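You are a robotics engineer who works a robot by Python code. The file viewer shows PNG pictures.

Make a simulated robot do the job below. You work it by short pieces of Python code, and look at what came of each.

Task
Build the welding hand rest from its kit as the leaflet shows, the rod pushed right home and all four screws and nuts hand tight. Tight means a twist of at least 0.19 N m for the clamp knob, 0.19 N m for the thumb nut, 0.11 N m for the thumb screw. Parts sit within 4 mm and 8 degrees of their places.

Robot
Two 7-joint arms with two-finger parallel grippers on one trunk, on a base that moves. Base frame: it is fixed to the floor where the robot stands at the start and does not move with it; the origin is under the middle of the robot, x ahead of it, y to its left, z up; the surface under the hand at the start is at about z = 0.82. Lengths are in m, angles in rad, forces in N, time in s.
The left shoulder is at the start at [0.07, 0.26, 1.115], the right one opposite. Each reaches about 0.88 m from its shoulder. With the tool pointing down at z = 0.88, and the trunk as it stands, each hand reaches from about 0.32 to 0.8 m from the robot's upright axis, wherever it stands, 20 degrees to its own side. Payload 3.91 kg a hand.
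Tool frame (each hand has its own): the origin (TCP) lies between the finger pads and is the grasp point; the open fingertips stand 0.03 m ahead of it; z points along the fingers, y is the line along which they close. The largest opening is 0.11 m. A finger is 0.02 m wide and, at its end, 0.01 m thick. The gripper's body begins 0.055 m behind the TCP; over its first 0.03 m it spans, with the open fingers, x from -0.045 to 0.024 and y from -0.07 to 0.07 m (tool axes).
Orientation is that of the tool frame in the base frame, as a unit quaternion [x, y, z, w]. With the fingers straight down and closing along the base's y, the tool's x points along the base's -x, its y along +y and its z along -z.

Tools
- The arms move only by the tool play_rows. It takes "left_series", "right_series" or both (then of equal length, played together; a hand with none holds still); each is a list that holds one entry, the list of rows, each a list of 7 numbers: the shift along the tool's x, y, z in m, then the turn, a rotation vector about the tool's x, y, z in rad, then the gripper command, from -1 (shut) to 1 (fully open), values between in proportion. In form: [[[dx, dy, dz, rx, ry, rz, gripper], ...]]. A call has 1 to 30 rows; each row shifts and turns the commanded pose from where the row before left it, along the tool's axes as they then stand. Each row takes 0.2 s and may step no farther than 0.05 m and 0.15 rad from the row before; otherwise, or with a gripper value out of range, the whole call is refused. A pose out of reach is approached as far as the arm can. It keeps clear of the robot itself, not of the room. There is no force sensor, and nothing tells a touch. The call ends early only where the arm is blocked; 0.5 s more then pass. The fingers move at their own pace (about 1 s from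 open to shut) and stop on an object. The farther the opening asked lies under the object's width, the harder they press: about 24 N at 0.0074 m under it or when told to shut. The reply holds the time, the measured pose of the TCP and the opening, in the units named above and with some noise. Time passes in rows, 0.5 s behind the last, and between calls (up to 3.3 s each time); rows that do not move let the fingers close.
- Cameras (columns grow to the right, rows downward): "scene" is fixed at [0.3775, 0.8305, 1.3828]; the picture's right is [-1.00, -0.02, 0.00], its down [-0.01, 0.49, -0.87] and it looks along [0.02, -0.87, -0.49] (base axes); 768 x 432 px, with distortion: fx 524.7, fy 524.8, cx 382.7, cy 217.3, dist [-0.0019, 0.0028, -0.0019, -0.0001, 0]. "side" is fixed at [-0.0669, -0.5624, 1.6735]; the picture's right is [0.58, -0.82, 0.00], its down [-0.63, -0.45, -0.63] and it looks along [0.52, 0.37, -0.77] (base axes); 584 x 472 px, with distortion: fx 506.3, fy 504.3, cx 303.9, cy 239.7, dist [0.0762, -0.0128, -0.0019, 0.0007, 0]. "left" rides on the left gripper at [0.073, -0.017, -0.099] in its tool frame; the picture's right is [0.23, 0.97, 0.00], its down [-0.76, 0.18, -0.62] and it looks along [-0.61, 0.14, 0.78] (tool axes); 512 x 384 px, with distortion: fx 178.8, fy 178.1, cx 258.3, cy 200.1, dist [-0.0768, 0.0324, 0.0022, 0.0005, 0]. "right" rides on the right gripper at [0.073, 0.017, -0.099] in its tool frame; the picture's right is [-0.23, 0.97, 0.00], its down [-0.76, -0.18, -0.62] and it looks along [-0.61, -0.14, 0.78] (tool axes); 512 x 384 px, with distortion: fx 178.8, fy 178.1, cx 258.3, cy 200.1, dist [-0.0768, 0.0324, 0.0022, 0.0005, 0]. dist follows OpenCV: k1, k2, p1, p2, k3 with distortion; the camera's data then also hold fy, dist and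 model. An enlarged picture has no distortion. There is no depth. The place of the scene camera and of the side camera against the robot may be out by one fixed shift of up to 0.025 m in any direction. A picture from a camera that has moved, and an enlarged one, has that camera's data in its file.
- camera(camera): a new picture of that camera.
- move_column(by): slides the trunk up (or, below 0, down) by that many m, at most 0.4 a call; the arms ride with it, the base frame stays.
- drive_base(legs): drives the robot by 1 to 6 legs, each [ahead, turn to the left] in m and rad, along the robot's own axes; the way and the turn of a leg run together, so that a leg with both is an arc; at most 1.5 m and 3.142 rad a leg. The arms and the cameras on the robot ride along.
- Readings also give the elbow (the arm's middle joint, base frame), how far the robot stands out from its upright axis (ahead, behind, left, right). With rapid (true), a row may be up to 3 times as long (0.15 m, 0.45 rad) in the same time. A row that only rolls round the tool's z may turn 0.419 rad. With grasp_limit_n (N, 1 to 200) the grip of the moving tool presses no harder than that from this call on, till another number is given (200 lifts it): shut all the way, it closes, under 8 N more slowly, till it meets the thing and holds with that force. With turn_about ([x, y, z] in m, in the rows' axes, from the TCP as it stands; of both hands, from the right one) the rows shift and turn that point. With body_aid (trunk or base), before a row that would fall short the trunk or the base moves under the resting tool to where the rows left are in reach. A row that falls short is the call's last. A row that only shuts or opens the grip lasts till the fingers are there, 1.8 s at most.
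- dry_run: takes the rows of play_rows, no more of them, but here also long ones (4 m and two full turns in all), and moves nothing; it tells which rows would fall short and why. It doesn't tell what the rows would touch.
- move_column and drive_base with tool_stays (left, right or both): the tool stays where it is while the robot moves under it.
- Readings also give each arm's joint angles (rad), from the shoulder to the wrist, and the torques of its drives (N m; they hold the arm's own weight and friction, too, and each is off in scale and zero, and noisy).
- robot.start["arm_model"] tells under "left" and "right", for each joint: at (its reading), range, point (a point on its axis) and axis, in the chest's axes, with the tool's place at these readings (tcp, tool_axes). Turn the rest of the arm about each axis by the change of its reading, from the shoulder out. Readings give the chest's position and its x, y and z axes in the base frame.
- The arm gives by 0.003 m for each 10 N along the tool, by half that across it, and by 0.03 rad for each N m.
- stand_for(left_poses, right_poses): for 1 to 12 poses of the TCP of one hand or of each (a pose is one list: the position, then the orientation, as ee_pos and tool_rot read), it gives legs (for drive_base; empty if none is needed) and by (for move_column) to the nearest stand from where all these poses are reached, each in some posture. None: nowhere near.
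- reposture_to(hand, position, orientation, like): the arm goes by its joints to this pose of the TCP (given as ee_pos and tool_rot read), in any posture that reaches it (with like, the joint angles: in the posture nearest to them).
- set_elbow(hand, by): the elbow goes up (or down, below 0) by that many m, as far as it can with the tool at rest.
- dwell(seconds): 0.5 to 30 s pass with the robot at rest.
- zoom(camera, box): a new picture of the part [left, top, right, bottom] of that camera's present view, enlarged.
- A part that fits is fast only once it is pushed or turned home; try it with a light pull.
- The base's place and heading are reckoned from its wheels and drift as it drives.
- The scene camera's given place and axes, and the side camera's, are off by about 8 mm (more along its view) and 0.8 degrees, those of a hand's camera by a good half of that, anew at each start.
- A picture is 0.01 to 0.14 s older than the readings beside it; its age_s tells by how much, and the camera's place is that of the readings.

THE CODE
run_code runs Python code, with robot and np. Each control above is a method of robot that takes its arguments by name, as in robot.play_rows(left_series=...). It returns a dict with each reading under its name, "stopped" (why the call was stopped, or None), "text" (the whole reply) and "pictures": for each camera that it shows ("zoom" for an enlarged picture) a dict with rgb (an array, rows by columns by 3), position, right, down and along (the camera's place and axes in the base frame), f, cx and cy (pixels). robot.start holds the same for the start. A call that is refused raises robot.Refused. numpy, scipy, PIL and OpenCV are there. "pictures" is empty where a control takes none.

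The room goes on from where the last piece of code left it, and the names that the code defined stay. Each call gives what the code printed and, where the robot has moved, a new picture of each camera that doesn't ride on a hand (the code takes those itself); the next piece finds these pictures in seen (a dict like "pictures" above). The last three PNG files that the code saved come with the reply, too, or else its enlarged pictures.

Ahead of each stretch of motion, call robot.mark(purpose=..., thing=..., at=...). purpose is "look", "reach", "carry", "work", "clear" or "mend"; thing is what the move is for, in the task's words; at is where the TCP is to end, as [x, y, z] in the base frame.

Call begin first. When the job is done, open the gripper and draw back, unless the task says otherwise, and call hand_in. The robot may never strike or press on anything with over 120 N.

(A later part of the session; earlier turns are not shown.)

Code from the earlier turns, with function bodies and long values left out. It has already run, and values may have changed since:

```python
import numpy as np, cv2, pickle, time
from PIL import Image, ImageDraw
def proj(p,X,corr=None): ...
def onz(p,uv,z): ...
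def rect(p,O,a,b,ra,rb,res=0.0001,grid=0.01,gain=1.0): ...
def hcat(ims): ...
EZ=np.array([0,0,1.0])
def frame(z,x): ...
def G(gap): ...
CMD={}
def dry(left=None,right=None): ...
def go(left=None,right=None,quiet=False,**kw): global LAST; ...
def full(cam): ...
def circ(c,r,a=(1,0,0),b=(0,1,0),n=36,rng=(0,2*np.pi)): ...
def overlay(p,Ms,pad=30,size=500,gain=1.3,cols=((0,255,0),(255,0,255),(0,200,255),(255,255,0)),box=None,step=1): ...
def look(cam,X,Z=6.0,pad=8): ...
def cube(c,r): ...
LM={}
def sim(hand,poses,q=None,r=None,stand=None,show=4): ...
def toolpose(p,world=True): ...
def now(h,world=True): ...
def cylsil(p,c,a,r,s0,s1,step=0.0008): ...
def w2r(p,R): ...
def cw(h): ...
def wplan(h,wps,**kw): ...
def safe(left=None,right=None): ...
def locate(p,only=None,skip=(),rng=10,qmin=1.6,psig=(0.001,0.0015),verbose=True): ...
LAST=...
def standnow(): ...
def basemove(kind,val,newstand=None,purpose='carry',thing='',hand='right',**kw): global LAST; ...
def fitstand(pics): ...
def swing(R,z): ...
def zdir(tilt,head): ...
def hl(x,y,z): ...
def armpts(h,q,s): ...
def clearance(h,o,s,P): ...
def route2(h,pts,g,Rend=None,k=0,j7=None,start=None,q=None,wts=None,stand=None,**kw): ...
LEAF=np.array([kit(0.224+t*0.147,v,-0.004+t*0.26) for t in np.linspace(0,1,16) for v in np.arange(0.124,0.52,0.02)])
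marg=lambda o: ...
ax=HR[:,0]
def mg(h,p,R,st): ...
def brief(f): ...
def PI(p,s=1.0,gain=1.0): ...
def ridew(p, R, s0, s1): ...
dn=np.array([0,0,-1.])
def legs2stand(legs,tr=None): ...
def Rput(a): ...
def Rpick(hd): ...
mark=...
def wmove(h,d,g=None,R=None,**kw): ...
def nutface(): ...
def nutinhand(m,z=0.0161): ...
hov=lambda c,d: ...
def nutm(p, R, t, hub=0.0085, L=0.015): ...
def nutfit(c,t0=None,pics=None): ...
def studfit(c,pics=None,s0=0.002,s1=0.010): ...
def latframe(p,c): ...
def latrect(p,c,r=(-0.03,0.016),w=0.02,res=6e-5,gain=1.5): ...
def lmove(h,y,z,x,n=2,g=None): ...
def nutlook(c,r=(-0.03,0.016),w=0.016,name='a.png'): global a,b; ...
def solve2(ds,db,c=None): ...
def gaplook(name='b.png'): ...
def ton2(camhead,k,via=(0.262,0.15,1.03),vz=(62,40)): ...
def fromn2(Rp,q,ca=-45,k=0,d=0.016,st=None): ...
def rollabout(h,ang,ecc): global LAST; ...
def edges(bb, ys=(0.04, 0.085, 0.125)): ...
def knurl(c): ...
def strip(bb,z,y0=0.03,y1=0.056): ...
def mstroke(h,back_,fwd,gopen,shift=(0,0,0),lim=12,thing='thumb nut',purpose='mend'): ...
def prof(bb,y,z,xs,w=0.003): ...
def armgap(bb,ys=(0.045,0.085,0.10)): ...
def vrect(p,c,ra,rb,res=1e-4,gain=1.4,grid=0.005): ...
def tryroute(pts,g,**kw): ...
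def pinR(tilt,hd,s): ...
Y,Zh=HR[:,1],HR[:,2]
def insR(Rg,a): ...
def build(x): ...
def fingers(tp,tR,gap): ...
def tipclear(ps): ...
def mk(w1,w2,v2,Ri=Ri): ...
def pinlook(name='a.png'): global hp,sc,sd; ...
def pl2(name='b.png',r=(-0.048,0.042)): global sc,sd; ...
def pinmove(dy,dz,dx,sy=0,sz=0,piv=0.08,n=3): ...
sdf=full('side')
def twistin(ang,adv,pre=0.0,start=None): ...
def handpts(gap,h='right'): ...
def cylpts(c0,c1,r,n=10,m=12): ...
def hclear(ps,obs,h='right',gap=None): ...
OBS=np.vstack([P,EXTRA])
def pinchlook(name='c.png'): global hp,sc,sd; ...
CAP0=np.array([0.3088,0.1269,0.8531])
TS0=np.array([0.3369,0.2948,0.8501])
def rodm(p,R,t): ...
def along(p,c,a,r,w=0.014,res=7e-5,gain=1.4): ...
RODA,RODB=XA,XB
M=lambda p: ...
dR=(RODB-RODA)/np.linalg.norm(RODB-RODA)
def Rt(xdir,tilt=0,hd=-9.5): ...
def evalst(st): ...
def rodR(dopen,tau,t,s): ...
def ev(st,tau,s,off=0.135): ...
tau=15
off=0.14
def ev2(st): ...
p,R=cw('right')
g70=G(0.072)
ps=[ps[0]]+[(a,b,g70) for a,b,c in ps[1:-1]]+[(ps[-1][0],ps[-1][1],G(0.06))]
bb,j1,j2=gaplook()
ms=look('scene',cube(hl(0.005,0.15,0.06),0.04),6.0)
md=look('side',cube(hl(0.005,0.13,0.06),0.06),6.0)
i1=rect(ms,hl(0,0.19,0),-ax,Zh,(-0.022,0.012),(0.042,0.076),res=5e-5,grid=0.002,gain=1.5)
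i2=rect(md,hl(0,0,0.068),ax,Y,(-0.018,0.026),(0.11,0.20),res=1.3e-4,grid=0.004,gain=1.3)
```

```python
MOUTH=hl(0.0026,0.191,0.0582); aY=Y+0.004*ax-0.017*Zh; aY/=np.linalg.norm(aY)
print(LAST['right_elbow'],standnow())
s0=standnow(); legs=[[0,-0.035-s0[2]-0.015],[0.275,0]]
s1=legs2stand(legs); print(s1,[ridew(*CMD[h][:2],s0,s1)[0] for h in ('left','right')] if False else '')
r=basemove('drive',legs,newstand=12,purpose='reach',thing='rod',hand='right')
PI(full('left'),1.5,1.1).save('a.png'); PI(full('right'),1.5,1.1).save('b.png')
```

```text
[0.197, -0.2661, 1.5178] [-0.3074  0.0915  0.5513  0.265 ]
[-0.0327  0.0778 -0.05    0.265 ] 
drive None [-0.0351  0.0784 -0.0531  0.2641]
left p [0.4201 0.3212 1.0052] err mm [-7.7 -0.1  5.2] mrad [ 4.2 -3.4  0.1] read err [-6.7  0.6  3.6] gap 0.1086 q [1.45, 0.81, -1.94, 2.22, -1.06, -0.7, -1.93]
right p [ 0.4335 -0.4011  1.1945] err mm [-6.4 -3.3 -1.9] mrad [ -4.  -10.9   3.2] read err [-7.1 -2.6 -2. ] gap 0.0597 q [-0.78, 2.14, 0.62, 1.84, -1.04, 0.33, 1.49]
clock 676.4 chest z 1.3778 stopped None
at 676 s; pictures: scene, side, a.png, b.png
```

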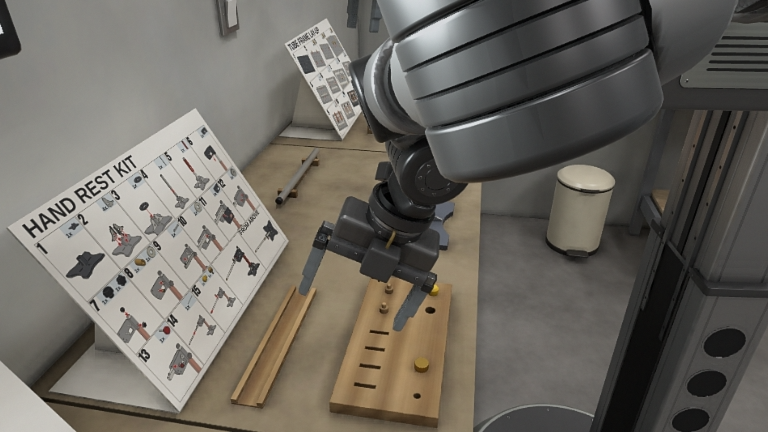

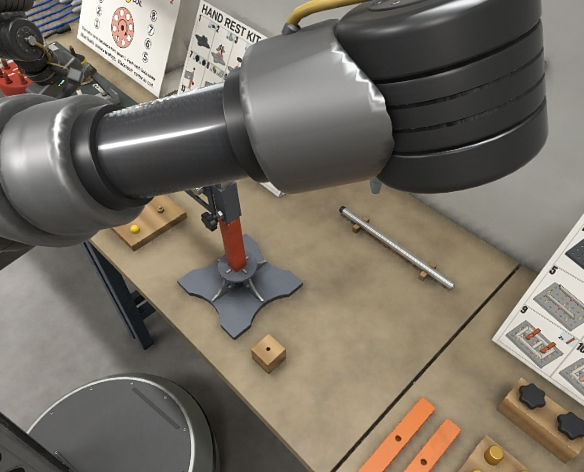

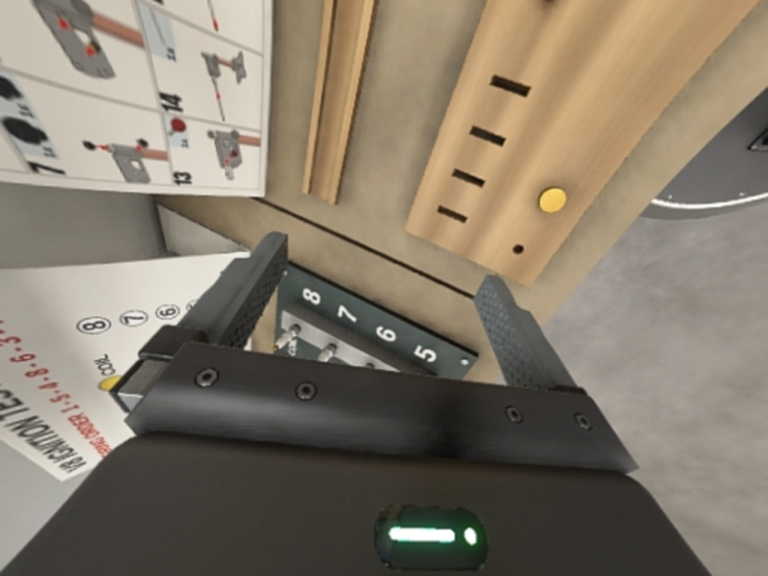

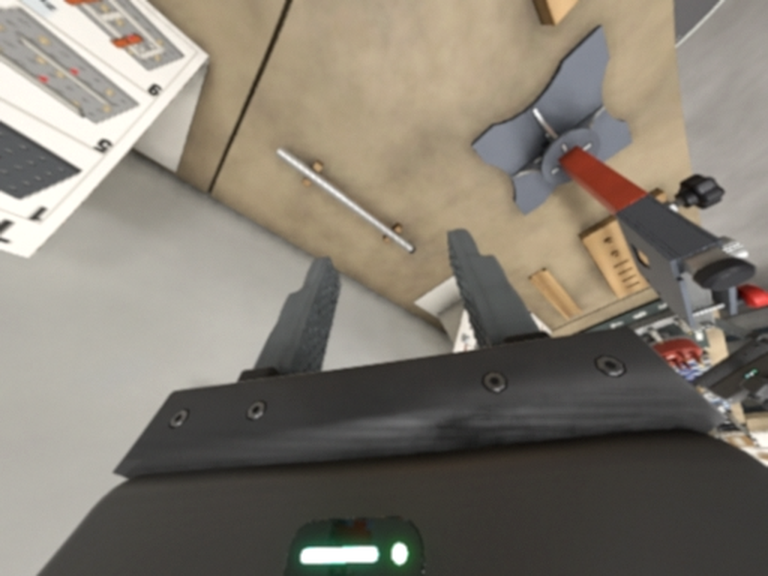

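```python
print(brief(fitstand)); print(list(LM))
Xs=np.array([LM[n][0] for n in ('tscrew','bd-1+1','bd+1+1')])
pl=look('left',np.vstack([cube(x,0.015) for x in Xs]),4.0)
print(locate(pl,only=['tscrew','bd-1+1','bd+1+1'],rng=48,psig=(0.01,0.003)))
pr=look('right',np.vstack([cube(RODA,0.02),cube(RODB,0.02),cube(LM['bc+1-1'][0],0.02)]),4.0)
hcat([overlay(pl,[np.vstack([circ(x,0.002) for x in Xs])],size=700,pad=60),overlay(pr,[np.vstack([cylsil(pr,RODA,dR,0.008,0,0.3,step=0.004),circ(LM['bc+1-1'][0],0.002)])],size=900,pad=60)]).save('c.png')
```

```text
CUR 0 [] =s; STPICS .setdefault + NULL|self s build_list(0) C2 =L; L pics get_iter p swap build_list(0) swap get_iter for_iter =p; toolpose + NULL p False C2 toolpose + NULL p C1 build_tupl(2) list_appen jump_backw end_for pop_top swap =p; {+=} =L; L s build_tupl(2) <code> make_funct set_functi =res; least_squares + NULL res STANDT s [] 0.001 ('x_scale',) C3 .x STANDT s =; print + NULL 'stand' s STANDT s [] 1000 {*} np .round + NULL|self res STANDT s [] C1 1 C2 C4 pop_top pics get_iter for_iter =p, p; .pop + NULL|self 'dp' None C2 pop_top jump_backw end_for pop_top return_con swap pop_top swap =p; reraise
['slot0', 'slot1', 'slot2', 'slot3', 'bc+1+1', 'bd+1+1', 'bc+1-1', 'bd+1-1', 'bc-1+1', 'bd-1+1', 'bc-1-1', 'bd-1-1', 'sock', 'cv_p', 'cv_s', 'cv_1', 'cv_2', 'cv_3', 'nut1', 'nut2', 'tscrew', 'cwin', 'wash1', 'wash2', 'or1', 'or2']
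locate dp [ 5.  -4.1  0.3  0.4  0.6 -1.5] {'bd+1+1': 0.1, 'bd-1+1': 1.6, 'tscrew': 0.1}
[ 0.005  -0.0041  0.0003  0.0004  0.0006 -0.0015]
at 676 s; pictures: c.png
```

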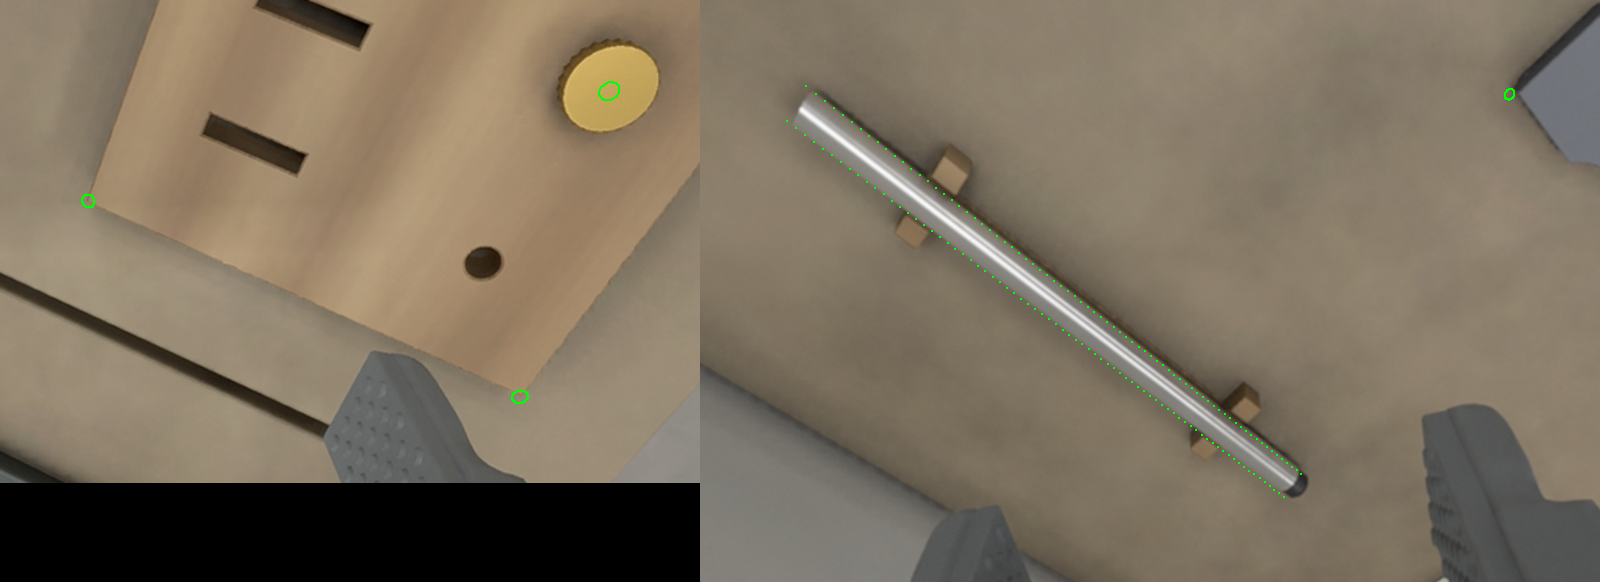

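```python
print(locate(pr,only=['bc+1-1'],rng=30,psig=(0.01,0.001)))
fitstand([pl,pr])
hcat([overlay(pl,[np.vstack([circ(x,0.002) for x in Xs])],size=700,pad=60),overlay(pr,[np.vstack([cylsil(pr,RODA,dR,0.008,0,0.3,step=0.004),circ(LM['bc+1-1'][0],0.002)])],size=900,pad=60)]).save('a.png')
for st in [standnow(),standnow()+np.array([0,0,0,-0.06]),standnow()+np.array([0,0,0,-0.1])]: print(st,ev2(st))
```

```text
locate dp [ 2.3 -2.2 -0.8 -0.  -0.  -0. ] {'bc+1-1': 0.0}
[ 0.0023 -0.0022 -0.0008 -0.     -0.     -0.    ]
stand 12 [ 1.7832  6.8003 17.808 ] [-1.   1.2 -0.1  1.  -1.2 -1.1]
[-0.0351  0.0784 -0.0531  0.2641] {'pick': 0.47, 'i0': 0.25, 'i1': 0.42, 'cap': 0.35, 'cap2': 0.93, 'scr': 0.46, 'scr2': 0.28}
[-0.0351  0.0784 -0.0531  0.2041] {'pick': 0.56, 'i0': 0.25, 'i1': 0.43, 'cap': 0.39, 'cap2': 0.8, 'scr': 0.41, 'scr2': 0.3}
[-0.0351  0.0784 -0.0531  0.1641] {'pick': 0.38, 'i0': 0.26, 'i1': 0.45, 'cap': 0.36, 'cap2': 0.73, 'scr': 0.31, 'scr2': 0.3}
at 676 s; pictures: a.png
```

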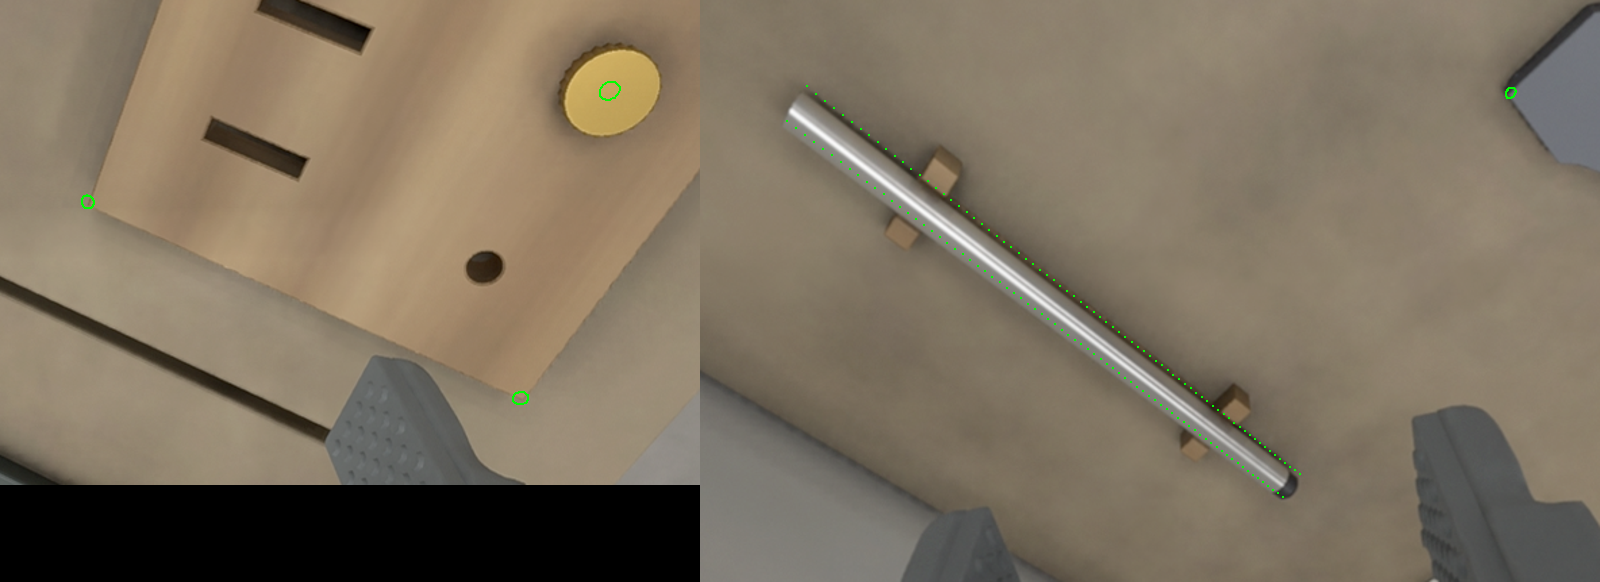

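```python
pL,RL=cw('left'); print(pL,RL[:,0],RL[:,2])
g32=G(0.032)
eL=np.array([-0.004,0.001,0.004])
CG=np.array([CAP0[0],CAP0[1],0.8415+0.029])   # TCP with finger tips 2 mm above the board
WAIT=MOUTH+aY*0.40
for cam in (-99,-55,-10):
    Rg=Rpick(cam)
    ps=route2('left',[(CG+EZ*0.06+np.array([0.01,0.02,0]),dn,0.02),(CG+EZ*0.025,dn,0)],g32,Rend=Rg,wts=[1,0.01],wmax=0.14)
    o=sim('left',ps,show=0)
    print(cam,len(ps),o[:,7].max().round(1),np.round(o[-1,:7],2),round(marg(o),2),clearance('left',o,standnow(),OBS).min(),dry(left=ps)[:60])
    Rw=swing(Rg,-aY)
    ps2=route2('left',[(CG+EZ*0.04,dn,0.015),(np.array([0.36,0.30,0.99]),zdir(40,-99),0.06),(WAIT,-aY,0)],-1,Rend=Rw,start=(CG,Rg,-1),wts=[0.001,0.5,0.5],wmax=0.14)
    o2=sim('left',ps2,q=o[-1,:7],show=0)
    print('   ',len(ps2),o2[:,7].max().round(1),np.round(o2[-1],2),round(marg(o2),2),np.abs(np.diff(o2[:,:7],axis=0)).max().round(2),clearance('left',o2,standnow(),OBS).min(),clearance('left',o2,standnow(),LEAF).min())
```

```text
[0.4238 0.3357 1.    ] [-0.107  -0.9931  0.0489] [ 0.3648 -0.085  -0.9272]
-99 10 0.0 [ 1.23  0.08 -1.99  1.85 -1.23 -0.45 -1.5 ] 0.2 19.0 every row is in reach
    16 0.0 [ 1.06  1.04 -1.68  1.16 -0.45  1.58 -2.62  0.    0.25  0.63  1.27] 0.23 0.22 13.0 248.0
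-55 10 0.0 [ 1.21  0.09 -1.96  1.84 -1.26 -0.46 -0.74] 0.16 18.0 every row is in reach
    16 0.0 [ 1.06  1.03 -1.68  1.15 -0.51  1.58 -1.9   0.    0.26  0.63  1.27] 0.19 0.22 13.0 252.0
-10 15 0.0 [ 1.18  0.1  -1.93  1.84 -1.29 -0.47  0.04] 0.13 18.0 every row is in reach
    16 0.0 [ 1.07  1.03 -1.68  1.14 -0.57  1.59 -1.17  0.    0.26  0.63  1.27] 0.16 0.22 12.0 241.0
at 676 s; pictures: scene, side
```

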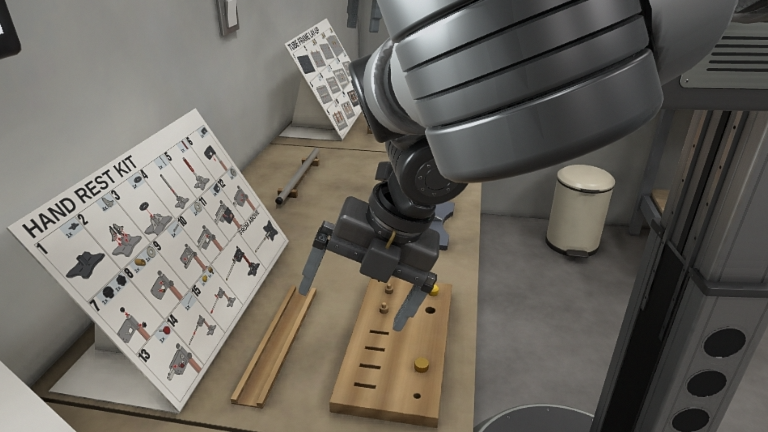

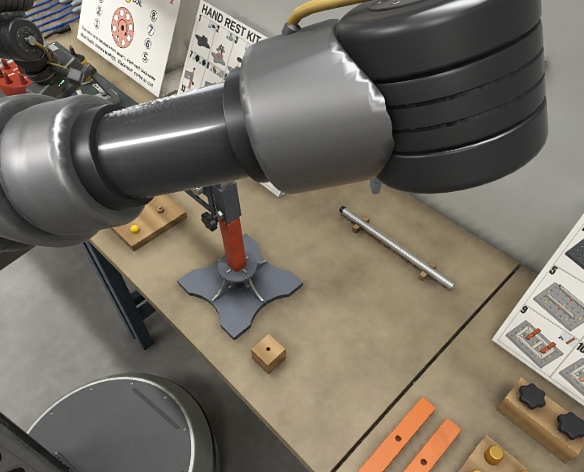

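```python
print(brief(armpts))
Rg=Rpick(-99)
ps=route2('left',[(CG+EZ*0.06+np.array([0.01,0.02,0]),dn,0.02),(CG+EZ*0.025,dn,0),(CG,dn,0)],g32,Rend=Rg,wts=[1,0.01,0.01],wmax=0.14)
o=sim('left',ps,show=0)
for q in o[-6:,:7]:
    A=armpts('left',q,standnow()); D=np.linalg.norm(A[:,None,:3]-OBS[None],axis=2)-A[:,3:]
    i,j=np.unravel_index(D.argmin(),D.shape); print(np.round(A[i],3),np.round(OBS[j],3),round(D.min()*1000))
print(np.round(A,3))
```

```text
fkw + NULL h, q s C3 unpack_seq(3) =p, R; =pts, p; 0 [] R 0 [] pts 0 [] =pts, R; =p; build_list(0) =out; pts 1 [] pts 3 [] 0.075 0.065 build_tupl(4) pts 3 [] pts 4 [] 0.07 0.05 build_tupl(4) pts 4 [] pts 5 [] 0.055 0.05 build_tupl(4) pts 5 [] p, R None None build_slic(2) 2 build_tupl(2) [] 0.1 {*} {-} 0.05 0.045 build_tupl(4) build_tupl(4) get_iter for_iter unpack_seq(4) =a, b; =r0, r1; np .linspace + NULL|self 0 1 8 C3 get_iter for_iter =t, out; .append + NULL|self build_list(0) a, b a {-} t {*} {+} list_exten r0, r1 r0 {-} t {*} {+} list_appen C1 pop_top jump_backw end_for pop_top jump_backw end_for pop_top (-0.05, 0, 0.05) get_iter for_iter =y, out; .append + NULL|self build_list(0) p, R 0 y -0.08 build_list(3) {@} {+} list_exten 0.032 list_appen C1 pop_top jump_backw end_for pop_top out .append + NULL|self build_list(0) p, R build_list(0) (-0.03, 0, -0.08) list_exten {@} {+} list_exten 0.028 list_appen C1 pop_top out .append + NULL|self build_list(0) p, R 0.078 h 'left' {bool(==)} pop_jump_i -0.017 jump_forwa 0.017 -0.105 build_list(3) {@} {+} list_exten 0.026 list_appen C1 pop_top out .append + NULL|self build_list(0) p, R build_list(0) (0.045, 0, -0.125) list_exten {@} {+} list_exten 0.02 list_appen C1 pop_top np .array + NULL|self out C1 RET
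[0.343 0.109 1.057 0.026] [0.362 0.054 1.076] 35
[0.329 0.072 1.042 0.026] [0.362 0.054 1.076] 24
[0.324 0.123 1.125 0.051] [0.362 0.055 1.096] 33
[0.328 0.11  1.123 0.053] [0.362 0.055 1.096] 17
[0.333 0.11  1.116 0.054] [0.362 0.055 1.096] 12
[0.339 0.109 1.119 0.054] [0.362 0.055 1.096] 10
[[0.048 0.335 1.378 0.075]
 [0.098 0.332 1.356 0.074]
 [0.147 0.33  1.333 0.072]
 [0.197 0.327 1.311 0.071]
 [0.246 0.325 1.289 0.069]
 [0.295 0.322 1.267 0.068]
 [0.345 0.32  1.244 0.066]
 [0.394 0.317 1.222 0.065]
 [0.394 0.317 1.222 0.07 ]
 [0.387 0.287 1.209 0.067]
 [0.38  0.258 1.195 0.064]
 [0.373 0.228 1.182 0.061]
 [0.365 0.198 1.169 0.059]
 [0.358 0.168 1.156 0.056]
 [0.351 0.138 1.142 0.053]
 [0.344 0.108 1.129 0.05 ]
 [0.344 0.108 1.129 0.055]
 [0.339 0.109 1.119 0.054]
 [0.334 0.11  1.11  0.054]
 [0.329 0.111 1.1   0.053]
 [0.324 0.112 1.09  0.052]
 [0.319 0.113 1.08  0.051]
 [0.314 0.114 1.07  0.051]
 [0.309 0.115 1.06  0.05 ]
 [0.309 0.115 1.06  0.05 ]
 [0.309 0.115 1.047 0.049]
 [0.309 0.115 1.035 0.049]
 [0.309 0.115 1.022 0.048]
 [0.309 0.115 1.009 0.047]
 [0.309 0.115 0.996 0.046]
 [0.309 0.115 0.983 0.046]
 [0.309 0.115 0.97  0.045]
 [0.358 0.106 0.95  0.032]
 [0.309 0.115 0.95  0.032]
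 [0.26  0.123 0.95  0.032]
 [0.314 0.144 0.95  0.028]
 [0.312 0.035 0.975 0.026]
 [0.301 0.07  0.995 0.02 ]]
at 676 s; pictures: none, as the robot has not moved
```

```python
RgC=pinR(10,-67,1); zc=RgC[:,2]
CGt=np.array([CAP0[0],CAP0[1],0.8435]); CG=CGt-zc*0.029+np.array([np.cos(np.radians(-67)),np.sin(np.radians(-67)),0])*0.0005
hov=CG+EZ*0.022-eL
ps=route2('left',[(hov+EZ*0.035+np.array([0.005,0.025,0]),zc,0.02),(hov,zc,0)],g32,Rend=RgC,wts=[1,0.01],wmax=0.14)
o=sim('left',ps,show=0); OBSr=np.array([w2r(x,np.eye(3))[0] for x in OBS])
print(len(ps),np.round(o[-1,:7],2),clearance('left',o,standnow(),OBSr))
safe(left=ps); mark('reach','yellow cap',ps[-1][0]); r=go(left=ps)
hp=look('left',cube(CAP0,0.035),5.0); sc=look('scene',cube(CAP0+EZ*0.01,0.03),6.0); sd=look('side',cube(CAP0+EZ*0.01,0.03),6.0)
tp,tR=toolpose(hp); F=fingers(tp,tR,r['left_finger_gap'])
capM=lambda c:np.vstack([circ(c,0.0062,n=60),circ(c-EZ*0.004,0.00885,n=60),circ(c-EZ*0.0135,0.00885,n=60)])
hcat([overlay(p,[F,capM(CAP0)],size=620) for p in (hp,sc,sd)]).save('a.png'); print(tR.T@(CAP0-tp)*1000, tp+tR[:,2]*0.029-CGt)
```

```text
10 [ 1.16  0.22 -1.95  1.93 -1.09 -0.63 -1.1 ] [181. 162. 133. 104.  75.  52.  39.  41.  47.  49.]
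left p [0.3055 0.1184 0.8915] err mm [-5.9  0.6  1.5] mrad [ 3.8 -3.3 -1.1] read err [-6.4  1.5  2.1] gap 0.0314 q [1.16, 0.22, -1.95, 1.96, -1.11, -0.65, -1.07]
clock 679.0 chest z 1.3788 stopped None
[-1.8124 -1.8173 38.6937] [-0.0017 -0.0008  0.0195]
at 679 s; pictures: scene, side, a.png
```

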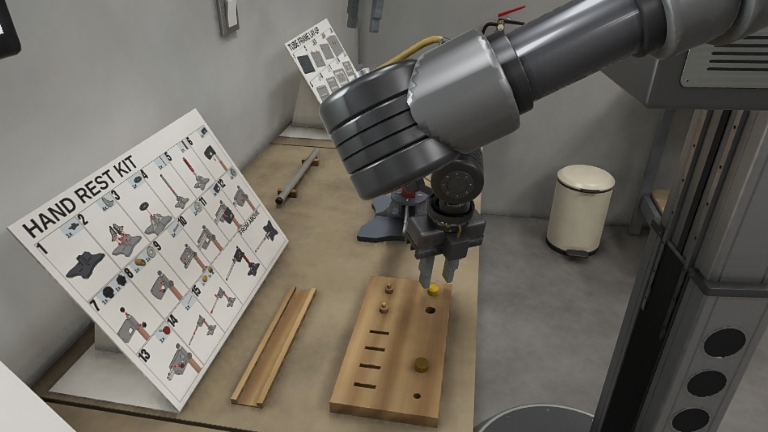

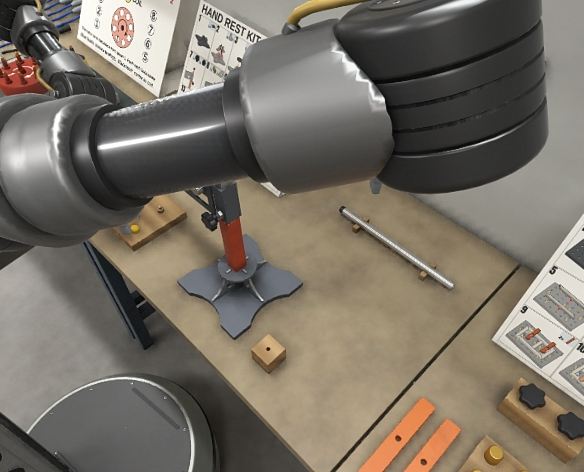

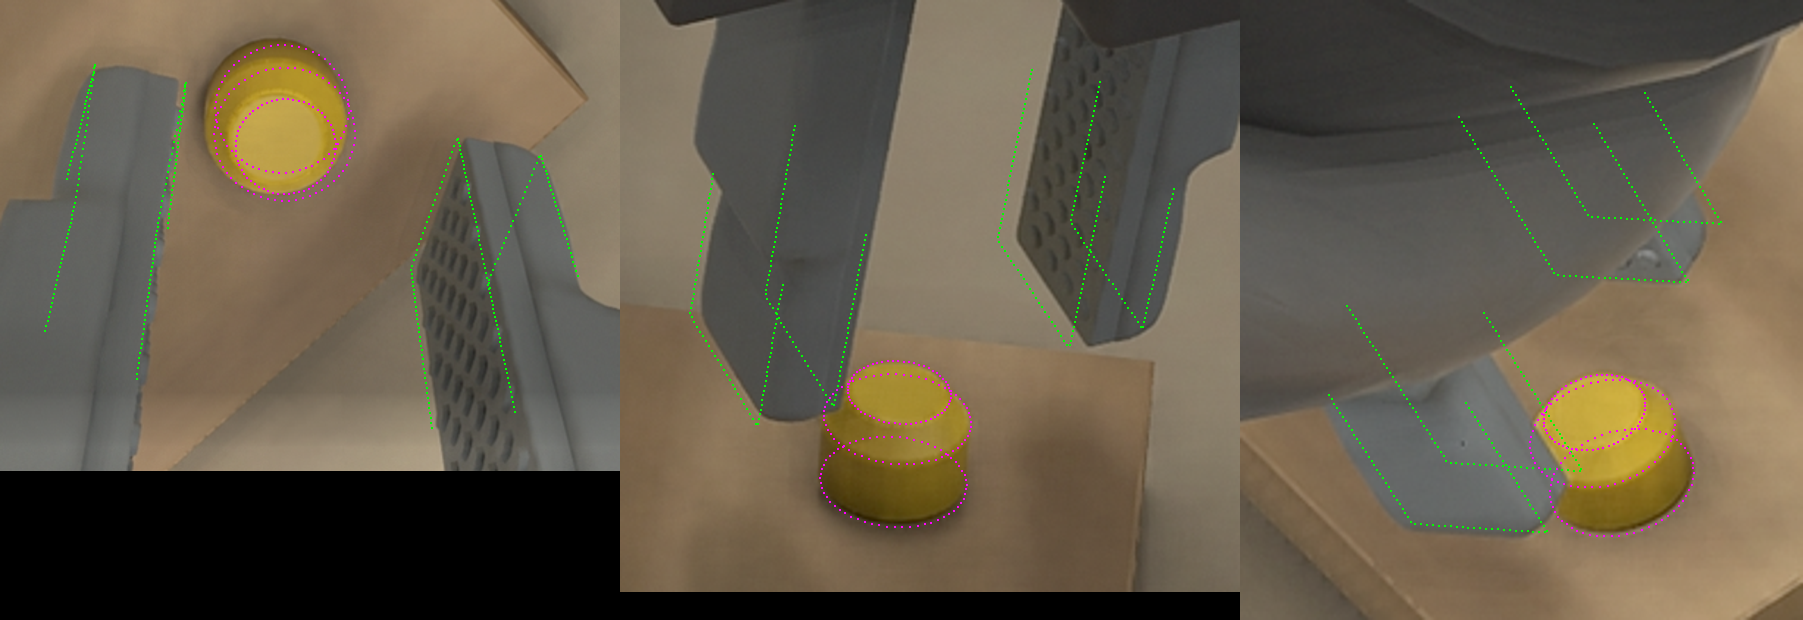

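```python
p,R=cw('left')
ps=wplan('left',[(p+np.array([0.003,0.0006,-0.006]),R,g32,0.003),(p+np.array([0.003,0.0006,-0.0198]),R,g32,0)],vmax=0.009)
safe(left=ps); mark('reach','yellow cap',ps[-1][0]); r=go(left=ps)
hp=look('left',cube(CAP0,0.03),5.0); sc=look('scene',cube(CAP0+EZ*0.005,0.03),6.0); sd=look('side',cube(CAP0+EZ*0.005,0.03),6.0)
tp,tR=toolpose(hp); F=fingers(tp,tR,r['left_finger_gap'])
hcat([overlay(p,[F,capM(CAP0)],size=620) for p in (hp,sc,sd)]).save('c.png'); print(tR.T@(CAP0-tp)*1000, tp+tR[:,2]*0.029-CGt)
```

```text
left p [0.308  0.1182 0.8731] err mm [-6.4 -0.1  2.9] mrad [ 2.7 -4.4 -0.9] read err [-5.  -0.4  2.5] gap 0.0314 q [1.12, 0.23, -1.96, 1.89, -1.05, -0.65, -1.16]
clock 680.0 chest z 1.3789 stopped None
[ 0.2631  0.3981 20.3809] [ 0.0009 -0.001   0.0011]
at 680 s; pictures: scene, side, c.png
```

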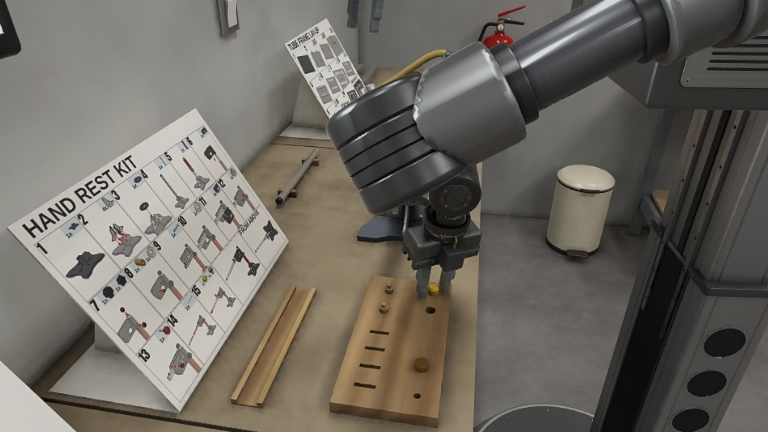

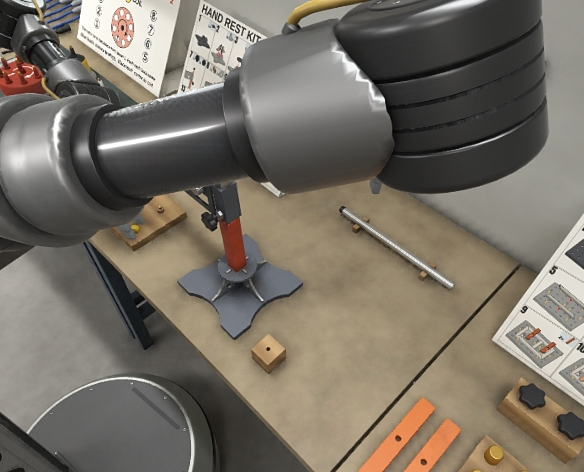

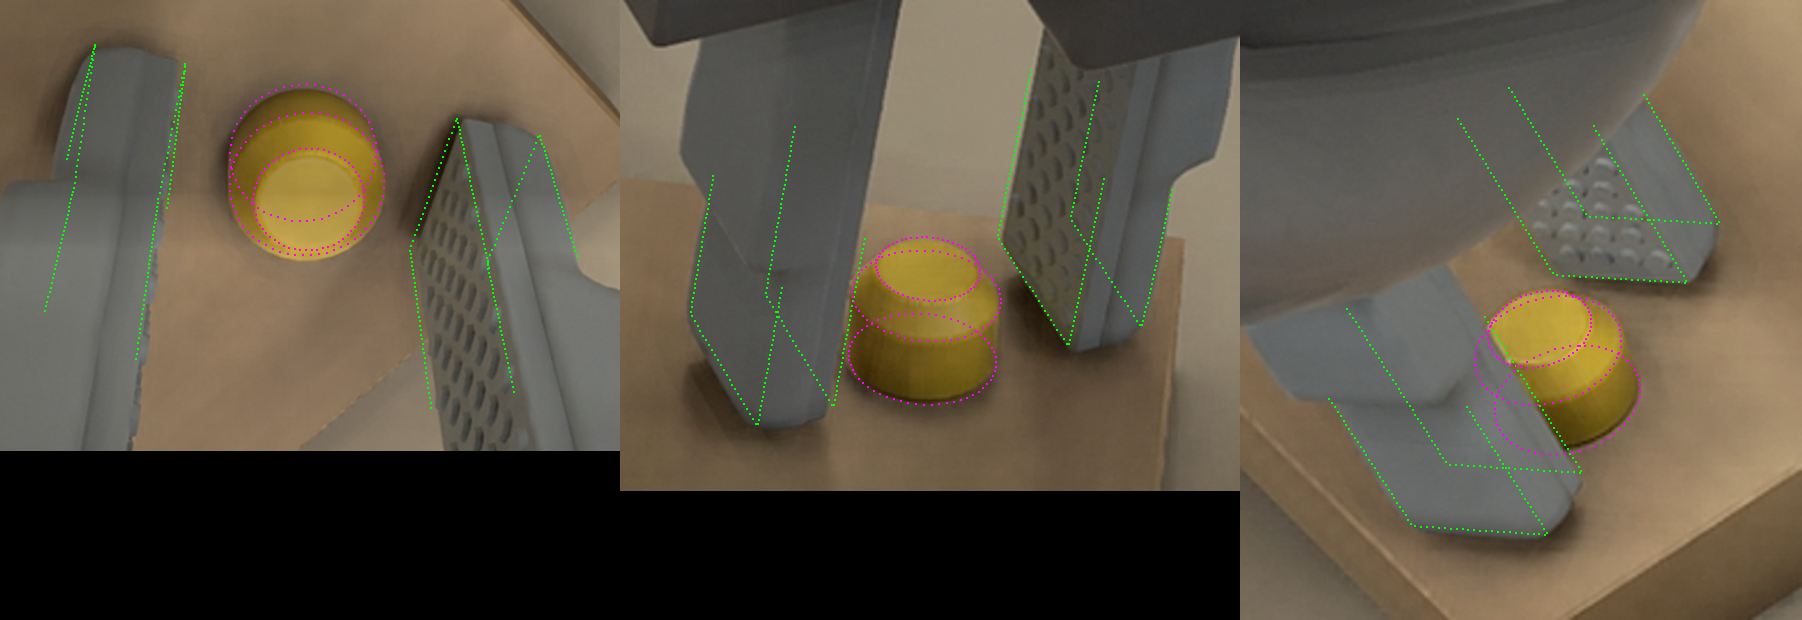

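```python
p,R=cw('left'); p=p-EZ*0.0009
ps=[(*w2r(p,R),g32),(*w2r(p,R),-1.0)]
safe(left=ps); mark('reach','yellow cap',ps[-1][0]); r=go(left=ps,grasp_limit_n=15)
tpg,tRg=now('left'); CAPT=(tRg.T@(CAP0-tpg),tRg.T@dn); print(CAPT)
if 0.015<r['left_finger_gap']<0.019:
    ps=wmove('left',EZ*0.026,g=-1.0,vmax=0.012); safe(left=ps); mark('carry','yellow cap',ps[-1][0]); r=go(left=ps)
tp,tR=now('left'); c=tp+tR@CAPT[0]
hp=look('left',cube(c,0.03),6.0); sc=look('scene',cube(c-EZ*0.01,0.03),6.0); sd=look('side',cube(c-EZ*0.01,0.03),6.0)
hcat([overlay(p,[capM(c),circ(c-EZ*0.022,0.006,n=40)],size=620,pad=70) for p in (hp,sc,sd)]).save('a.png')
```

```text
left p [0.3074 0.1188 0.8726] err mm [-7.   0.5  3.3] mrad [ 3.4 -2.9 -0.5] read err [-5.   0.9  2.9] gap 0.017 q [1.12, 0.22, -1.96, 1.89, -1.05, -0.65, -1.16]
clock 681.1 chest z 1.3788 stopped None
(array([0.0011, 0.    , 0.02  ]), array([-0.1716,  0.0039,  0.9852]))
left p [0.3081 0.1204 0.8985] err mm [-6.3  2.1  3.1] mrad [ 3.5 -6.3 -1.9] read err [-5.5  0.6  3.2] gap 0.017 q [1.17, 0.22, -1.94, 1.96, -1.13, -0.64, -1.06]
clock 682.2 chest z 1.3788 stopped None
at 682 s; pictures: scene, side, a.png
```

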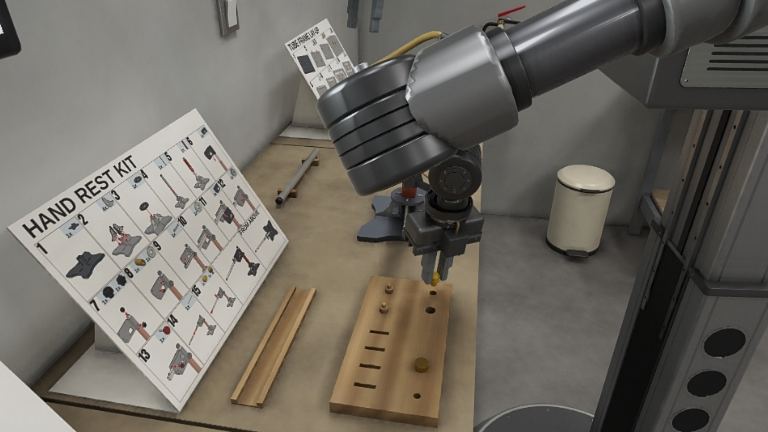

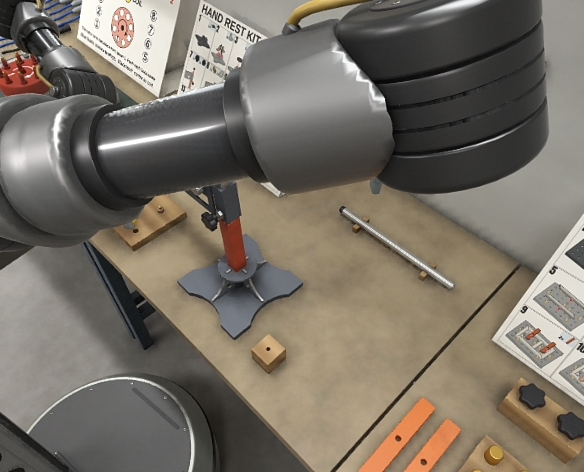

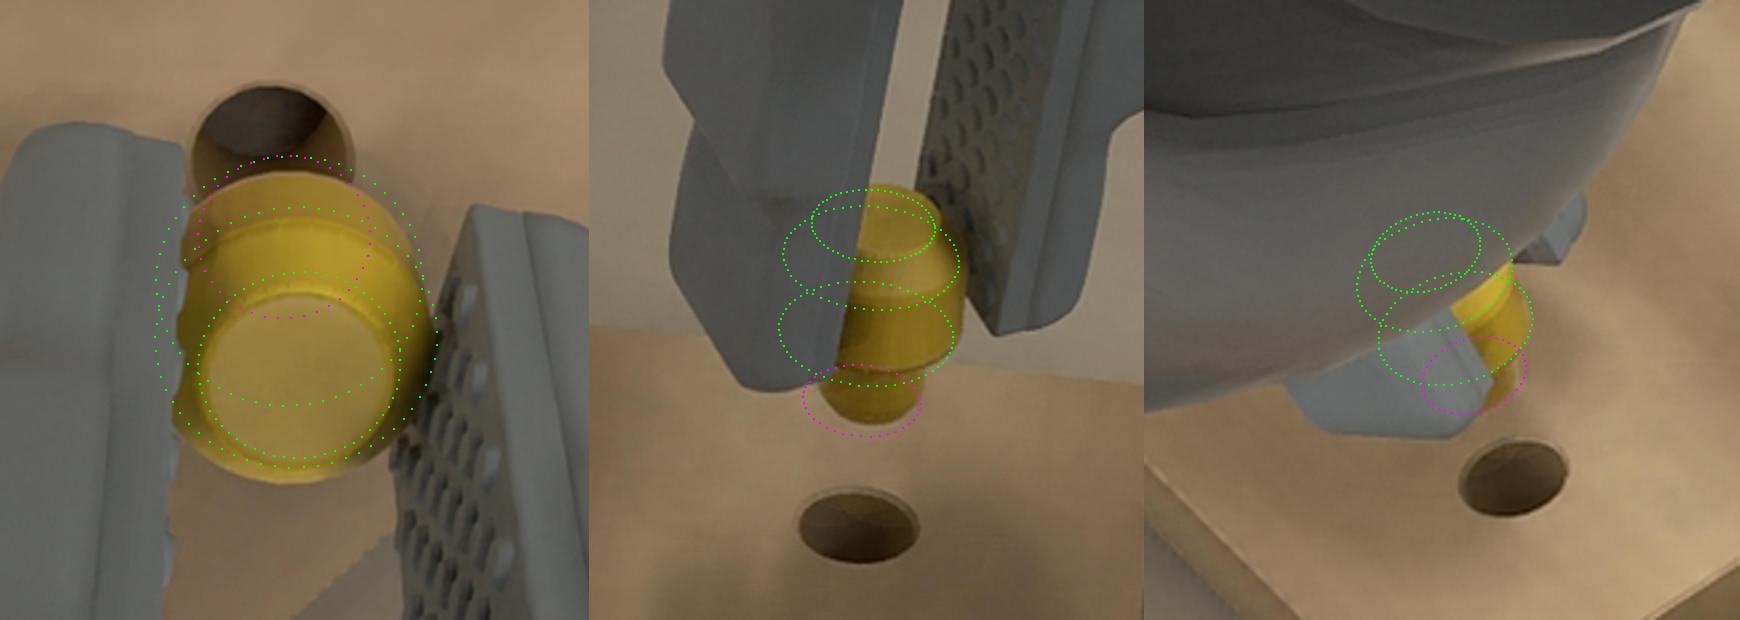

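```python
pL,RL=cw('left'); stem=np.array([-0.1736,0,0.9848])
def capR(a):
    """tool frame with the stem along -aY, camera a deg from up towards +U"""
    up=EZ-aY*(EZ@aY); up/=np.linalg.norm(up); fw=np.cross(aY,up); fw*=np.sign(fw[0])
    xk=up*np.cos(np.radians(a))+fw*np.sin(np.radians(a))
    return frame(-aY,xk)@frame(stem,np.array([1.,0,0])).T
for a in (30,60,90):
    Rw=capR(a); WAIT=MOUTH+aY*0.425
    ps=route2('left',[(np.array([0.345,0.28,0.975]),zdir(42,-85),0.07),(WAIT,Rw[:,2],0)],-1.0,Rend=Rw,wts=[0.5,0.5],wmax=0.13)
    o=sim('left',ps,show=0)
    p2=[(*w2r(MOUTH+aY*s,Rw),-1.0) for s in np.arange(0.42,0.25,-0.02)]; o2=sim('left',p2,q=o[-1,:7],show=0)
    print(a,len(ps),np.round(o[-1],2),round(marg(o),2),clearance('left',o,standnow(),OBSr).min(),np.round(o2[-1],2),dry(left=ps)[:40],np.round([x[0][2] for x in ps[:6]],3))
```

```text
30 16 [ 0.78  1.03 -1.37  1.07 -0.16  1.69 -1.81  0.    0.22  0.63  1.23] 0.32 45.0 [ 0.65  0.99 -1.23  1.55 -0.17  1.17 -1.81  0.    0.21  0.62  1.2 ] every row is in reach [0.9   0.91  0.927 0.944 0.961 0.976]
60 17 [ 0.77  1.09 -1.34  1.15 -0.21  1.57 -1.32  0.    0.21  0.65  1.24] 0.38 45.0 [ 0.61  1.03 -1.18  1.62 -0.19  1.05 -1.29  0.    0.2   0.63  1.2 ] every row is in reach [0.899 0.908 0.922 0.936 0.951 0.965]
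90 18 [ 0.83  1.13 -1.39  1.21 -0.34  1.47 -0.91  0.    0.21  0.65  1.25] 0.38 45.0 [ 0.62  1.06 -1.15  1.67 -0.27  0.95 -0.8   0.    0.2   0.64  1.21] every row is in reach [0.898 0.906 0.918 0.93  0.942 0.954]
at 682 s; pictures: scene, side
```

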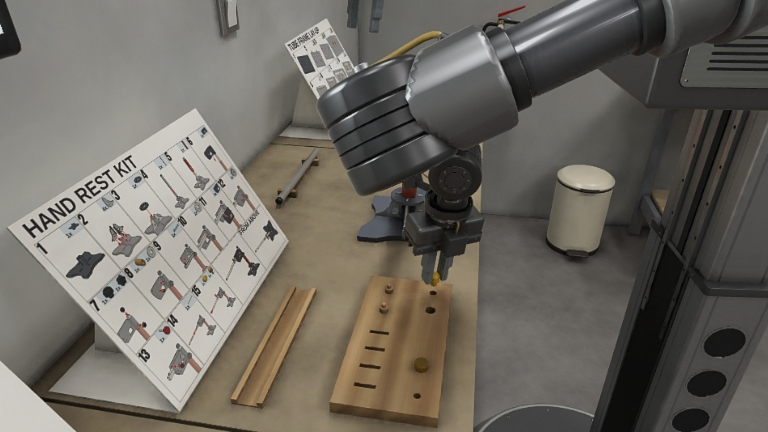

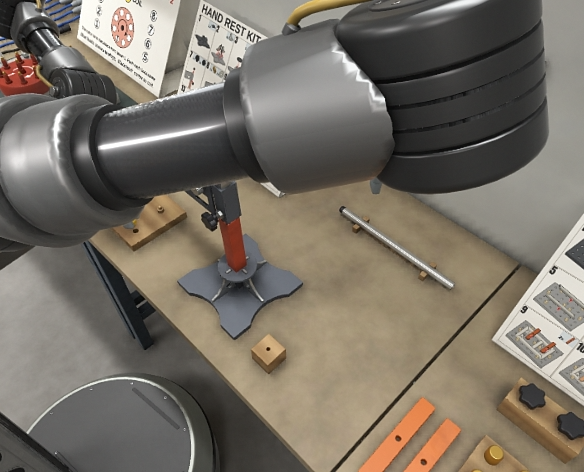

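```python
im=PI(sdf,1,1.2).crop((0,0,200,170)).resize((1000,850),Image.BICUBIC) if 'Image' in globals() else None
from PIL import Image,ImageDraw
im=PI(sdf,1,1.2).crop((0,0,200,170)).resize((1000,850),Image.BICUBIC); D=ImageDraw.Draw(im)
for uv in [(80,82),(25,105),(40,157),(145,108)]:
    X=onz(sdf,uv,0.83); print(uv,np.round(X,3))
    pts=proj(sdf,np.array([X+EZ*h for h in (0,0.05,0.1,0.15,0.2)]))*5
    for q in pts: D.ellipse([q[0]-4,q[1]-4,q[0]+4,q[1]+4],outline=(0,255,0))
im.save('b.png')
A=np.vstack([armpts('left',q,standnow()) for q in o[:,:7]]); A=A[A[:,1]>0.45]; print('lowest arm surface beyond y=0.45:',(A[:,2]-A[:,3]).min(),A[:,:2].max(0))
```

```text
(80, 82) [0.609 0.69  0.83 ]
(25, 105) [0.449 0.724 0.83 ]
(40, 157) [0.341 0.511 0.83 ]
(145, 108) [0.632 0.447 0.83 ]
lowest arm surface beyond y=0.45: 0.9789604790402988 [0.5308 0.6658]
at 682 s; pictures: b.png
```

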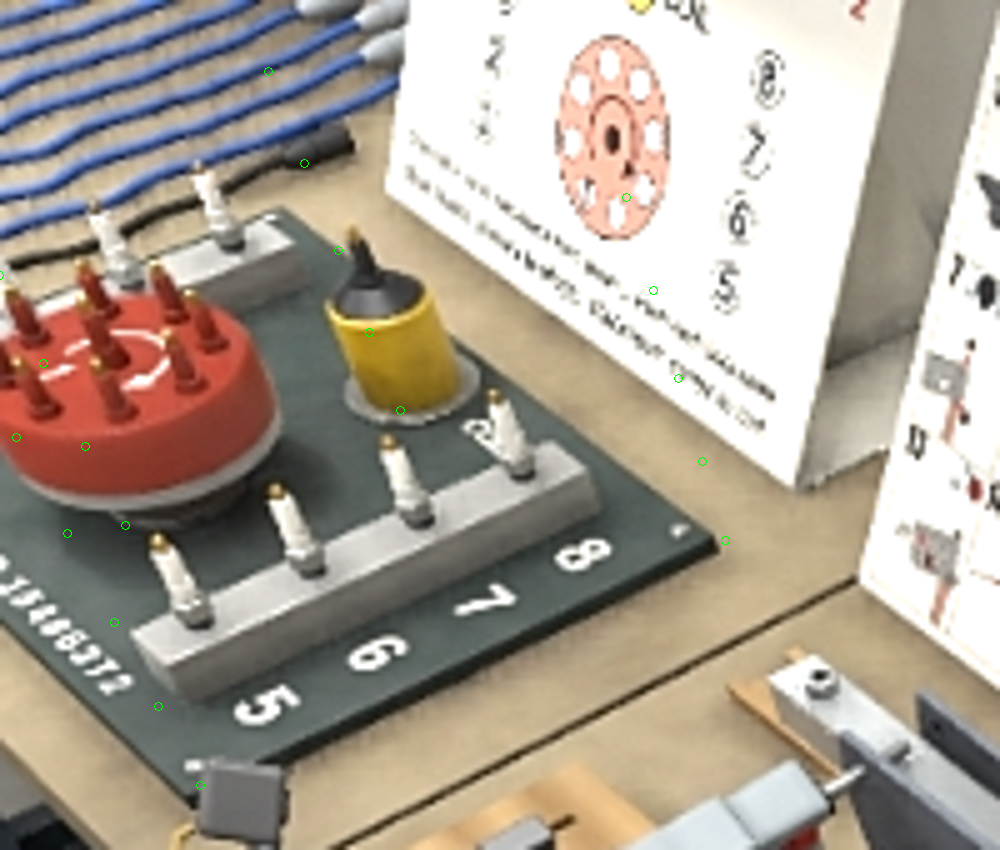

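```python
Rw=capR(75); WAIT=MOUTH+aY*0.42+EZ*0.008
ps=route2('left',[(np.array([0.335,0.26,0.99]),zdir(38,-80),0.07),(WAIT,Rw[:,2],0)],-1.0,Rend=Rw,wts=[0.5,0.5],wmax=0.13)
o=sim('left',ps,show=0)
A=np.vstack([armpts('left',q,standnow()) for q in o[:,:7]]); A=A[A[:,1]>0.55]; print(len(ps),(A[:,2]-A[:,3]).min(),clearance('left',o,standnow(),OBSr).min(),clearance('left',o,standnow(),LEAF).min())
safe(left=ps); mark('carry','yellow cap',ps[-1][0]); r=go(left=ps)
PI(full('left'),1.5,1.1).save('a.png')
```

```text
17 1.0152174482074294 44.0 265.0
left p [0.444  0.4528 1.0842] err mm [-6.7  0.5  4.9] mrad [ 1.  -4.4 -1.8] read err [-6.3  0.1  3.6] gap 0.017 q [0.77, 1.15, -1.32, 1.27, -0.22, 1.47, -1.05]
clock 686.0 chest z 1.3773 stopped None
at 686 s; pictures: scene, side, a.png
```

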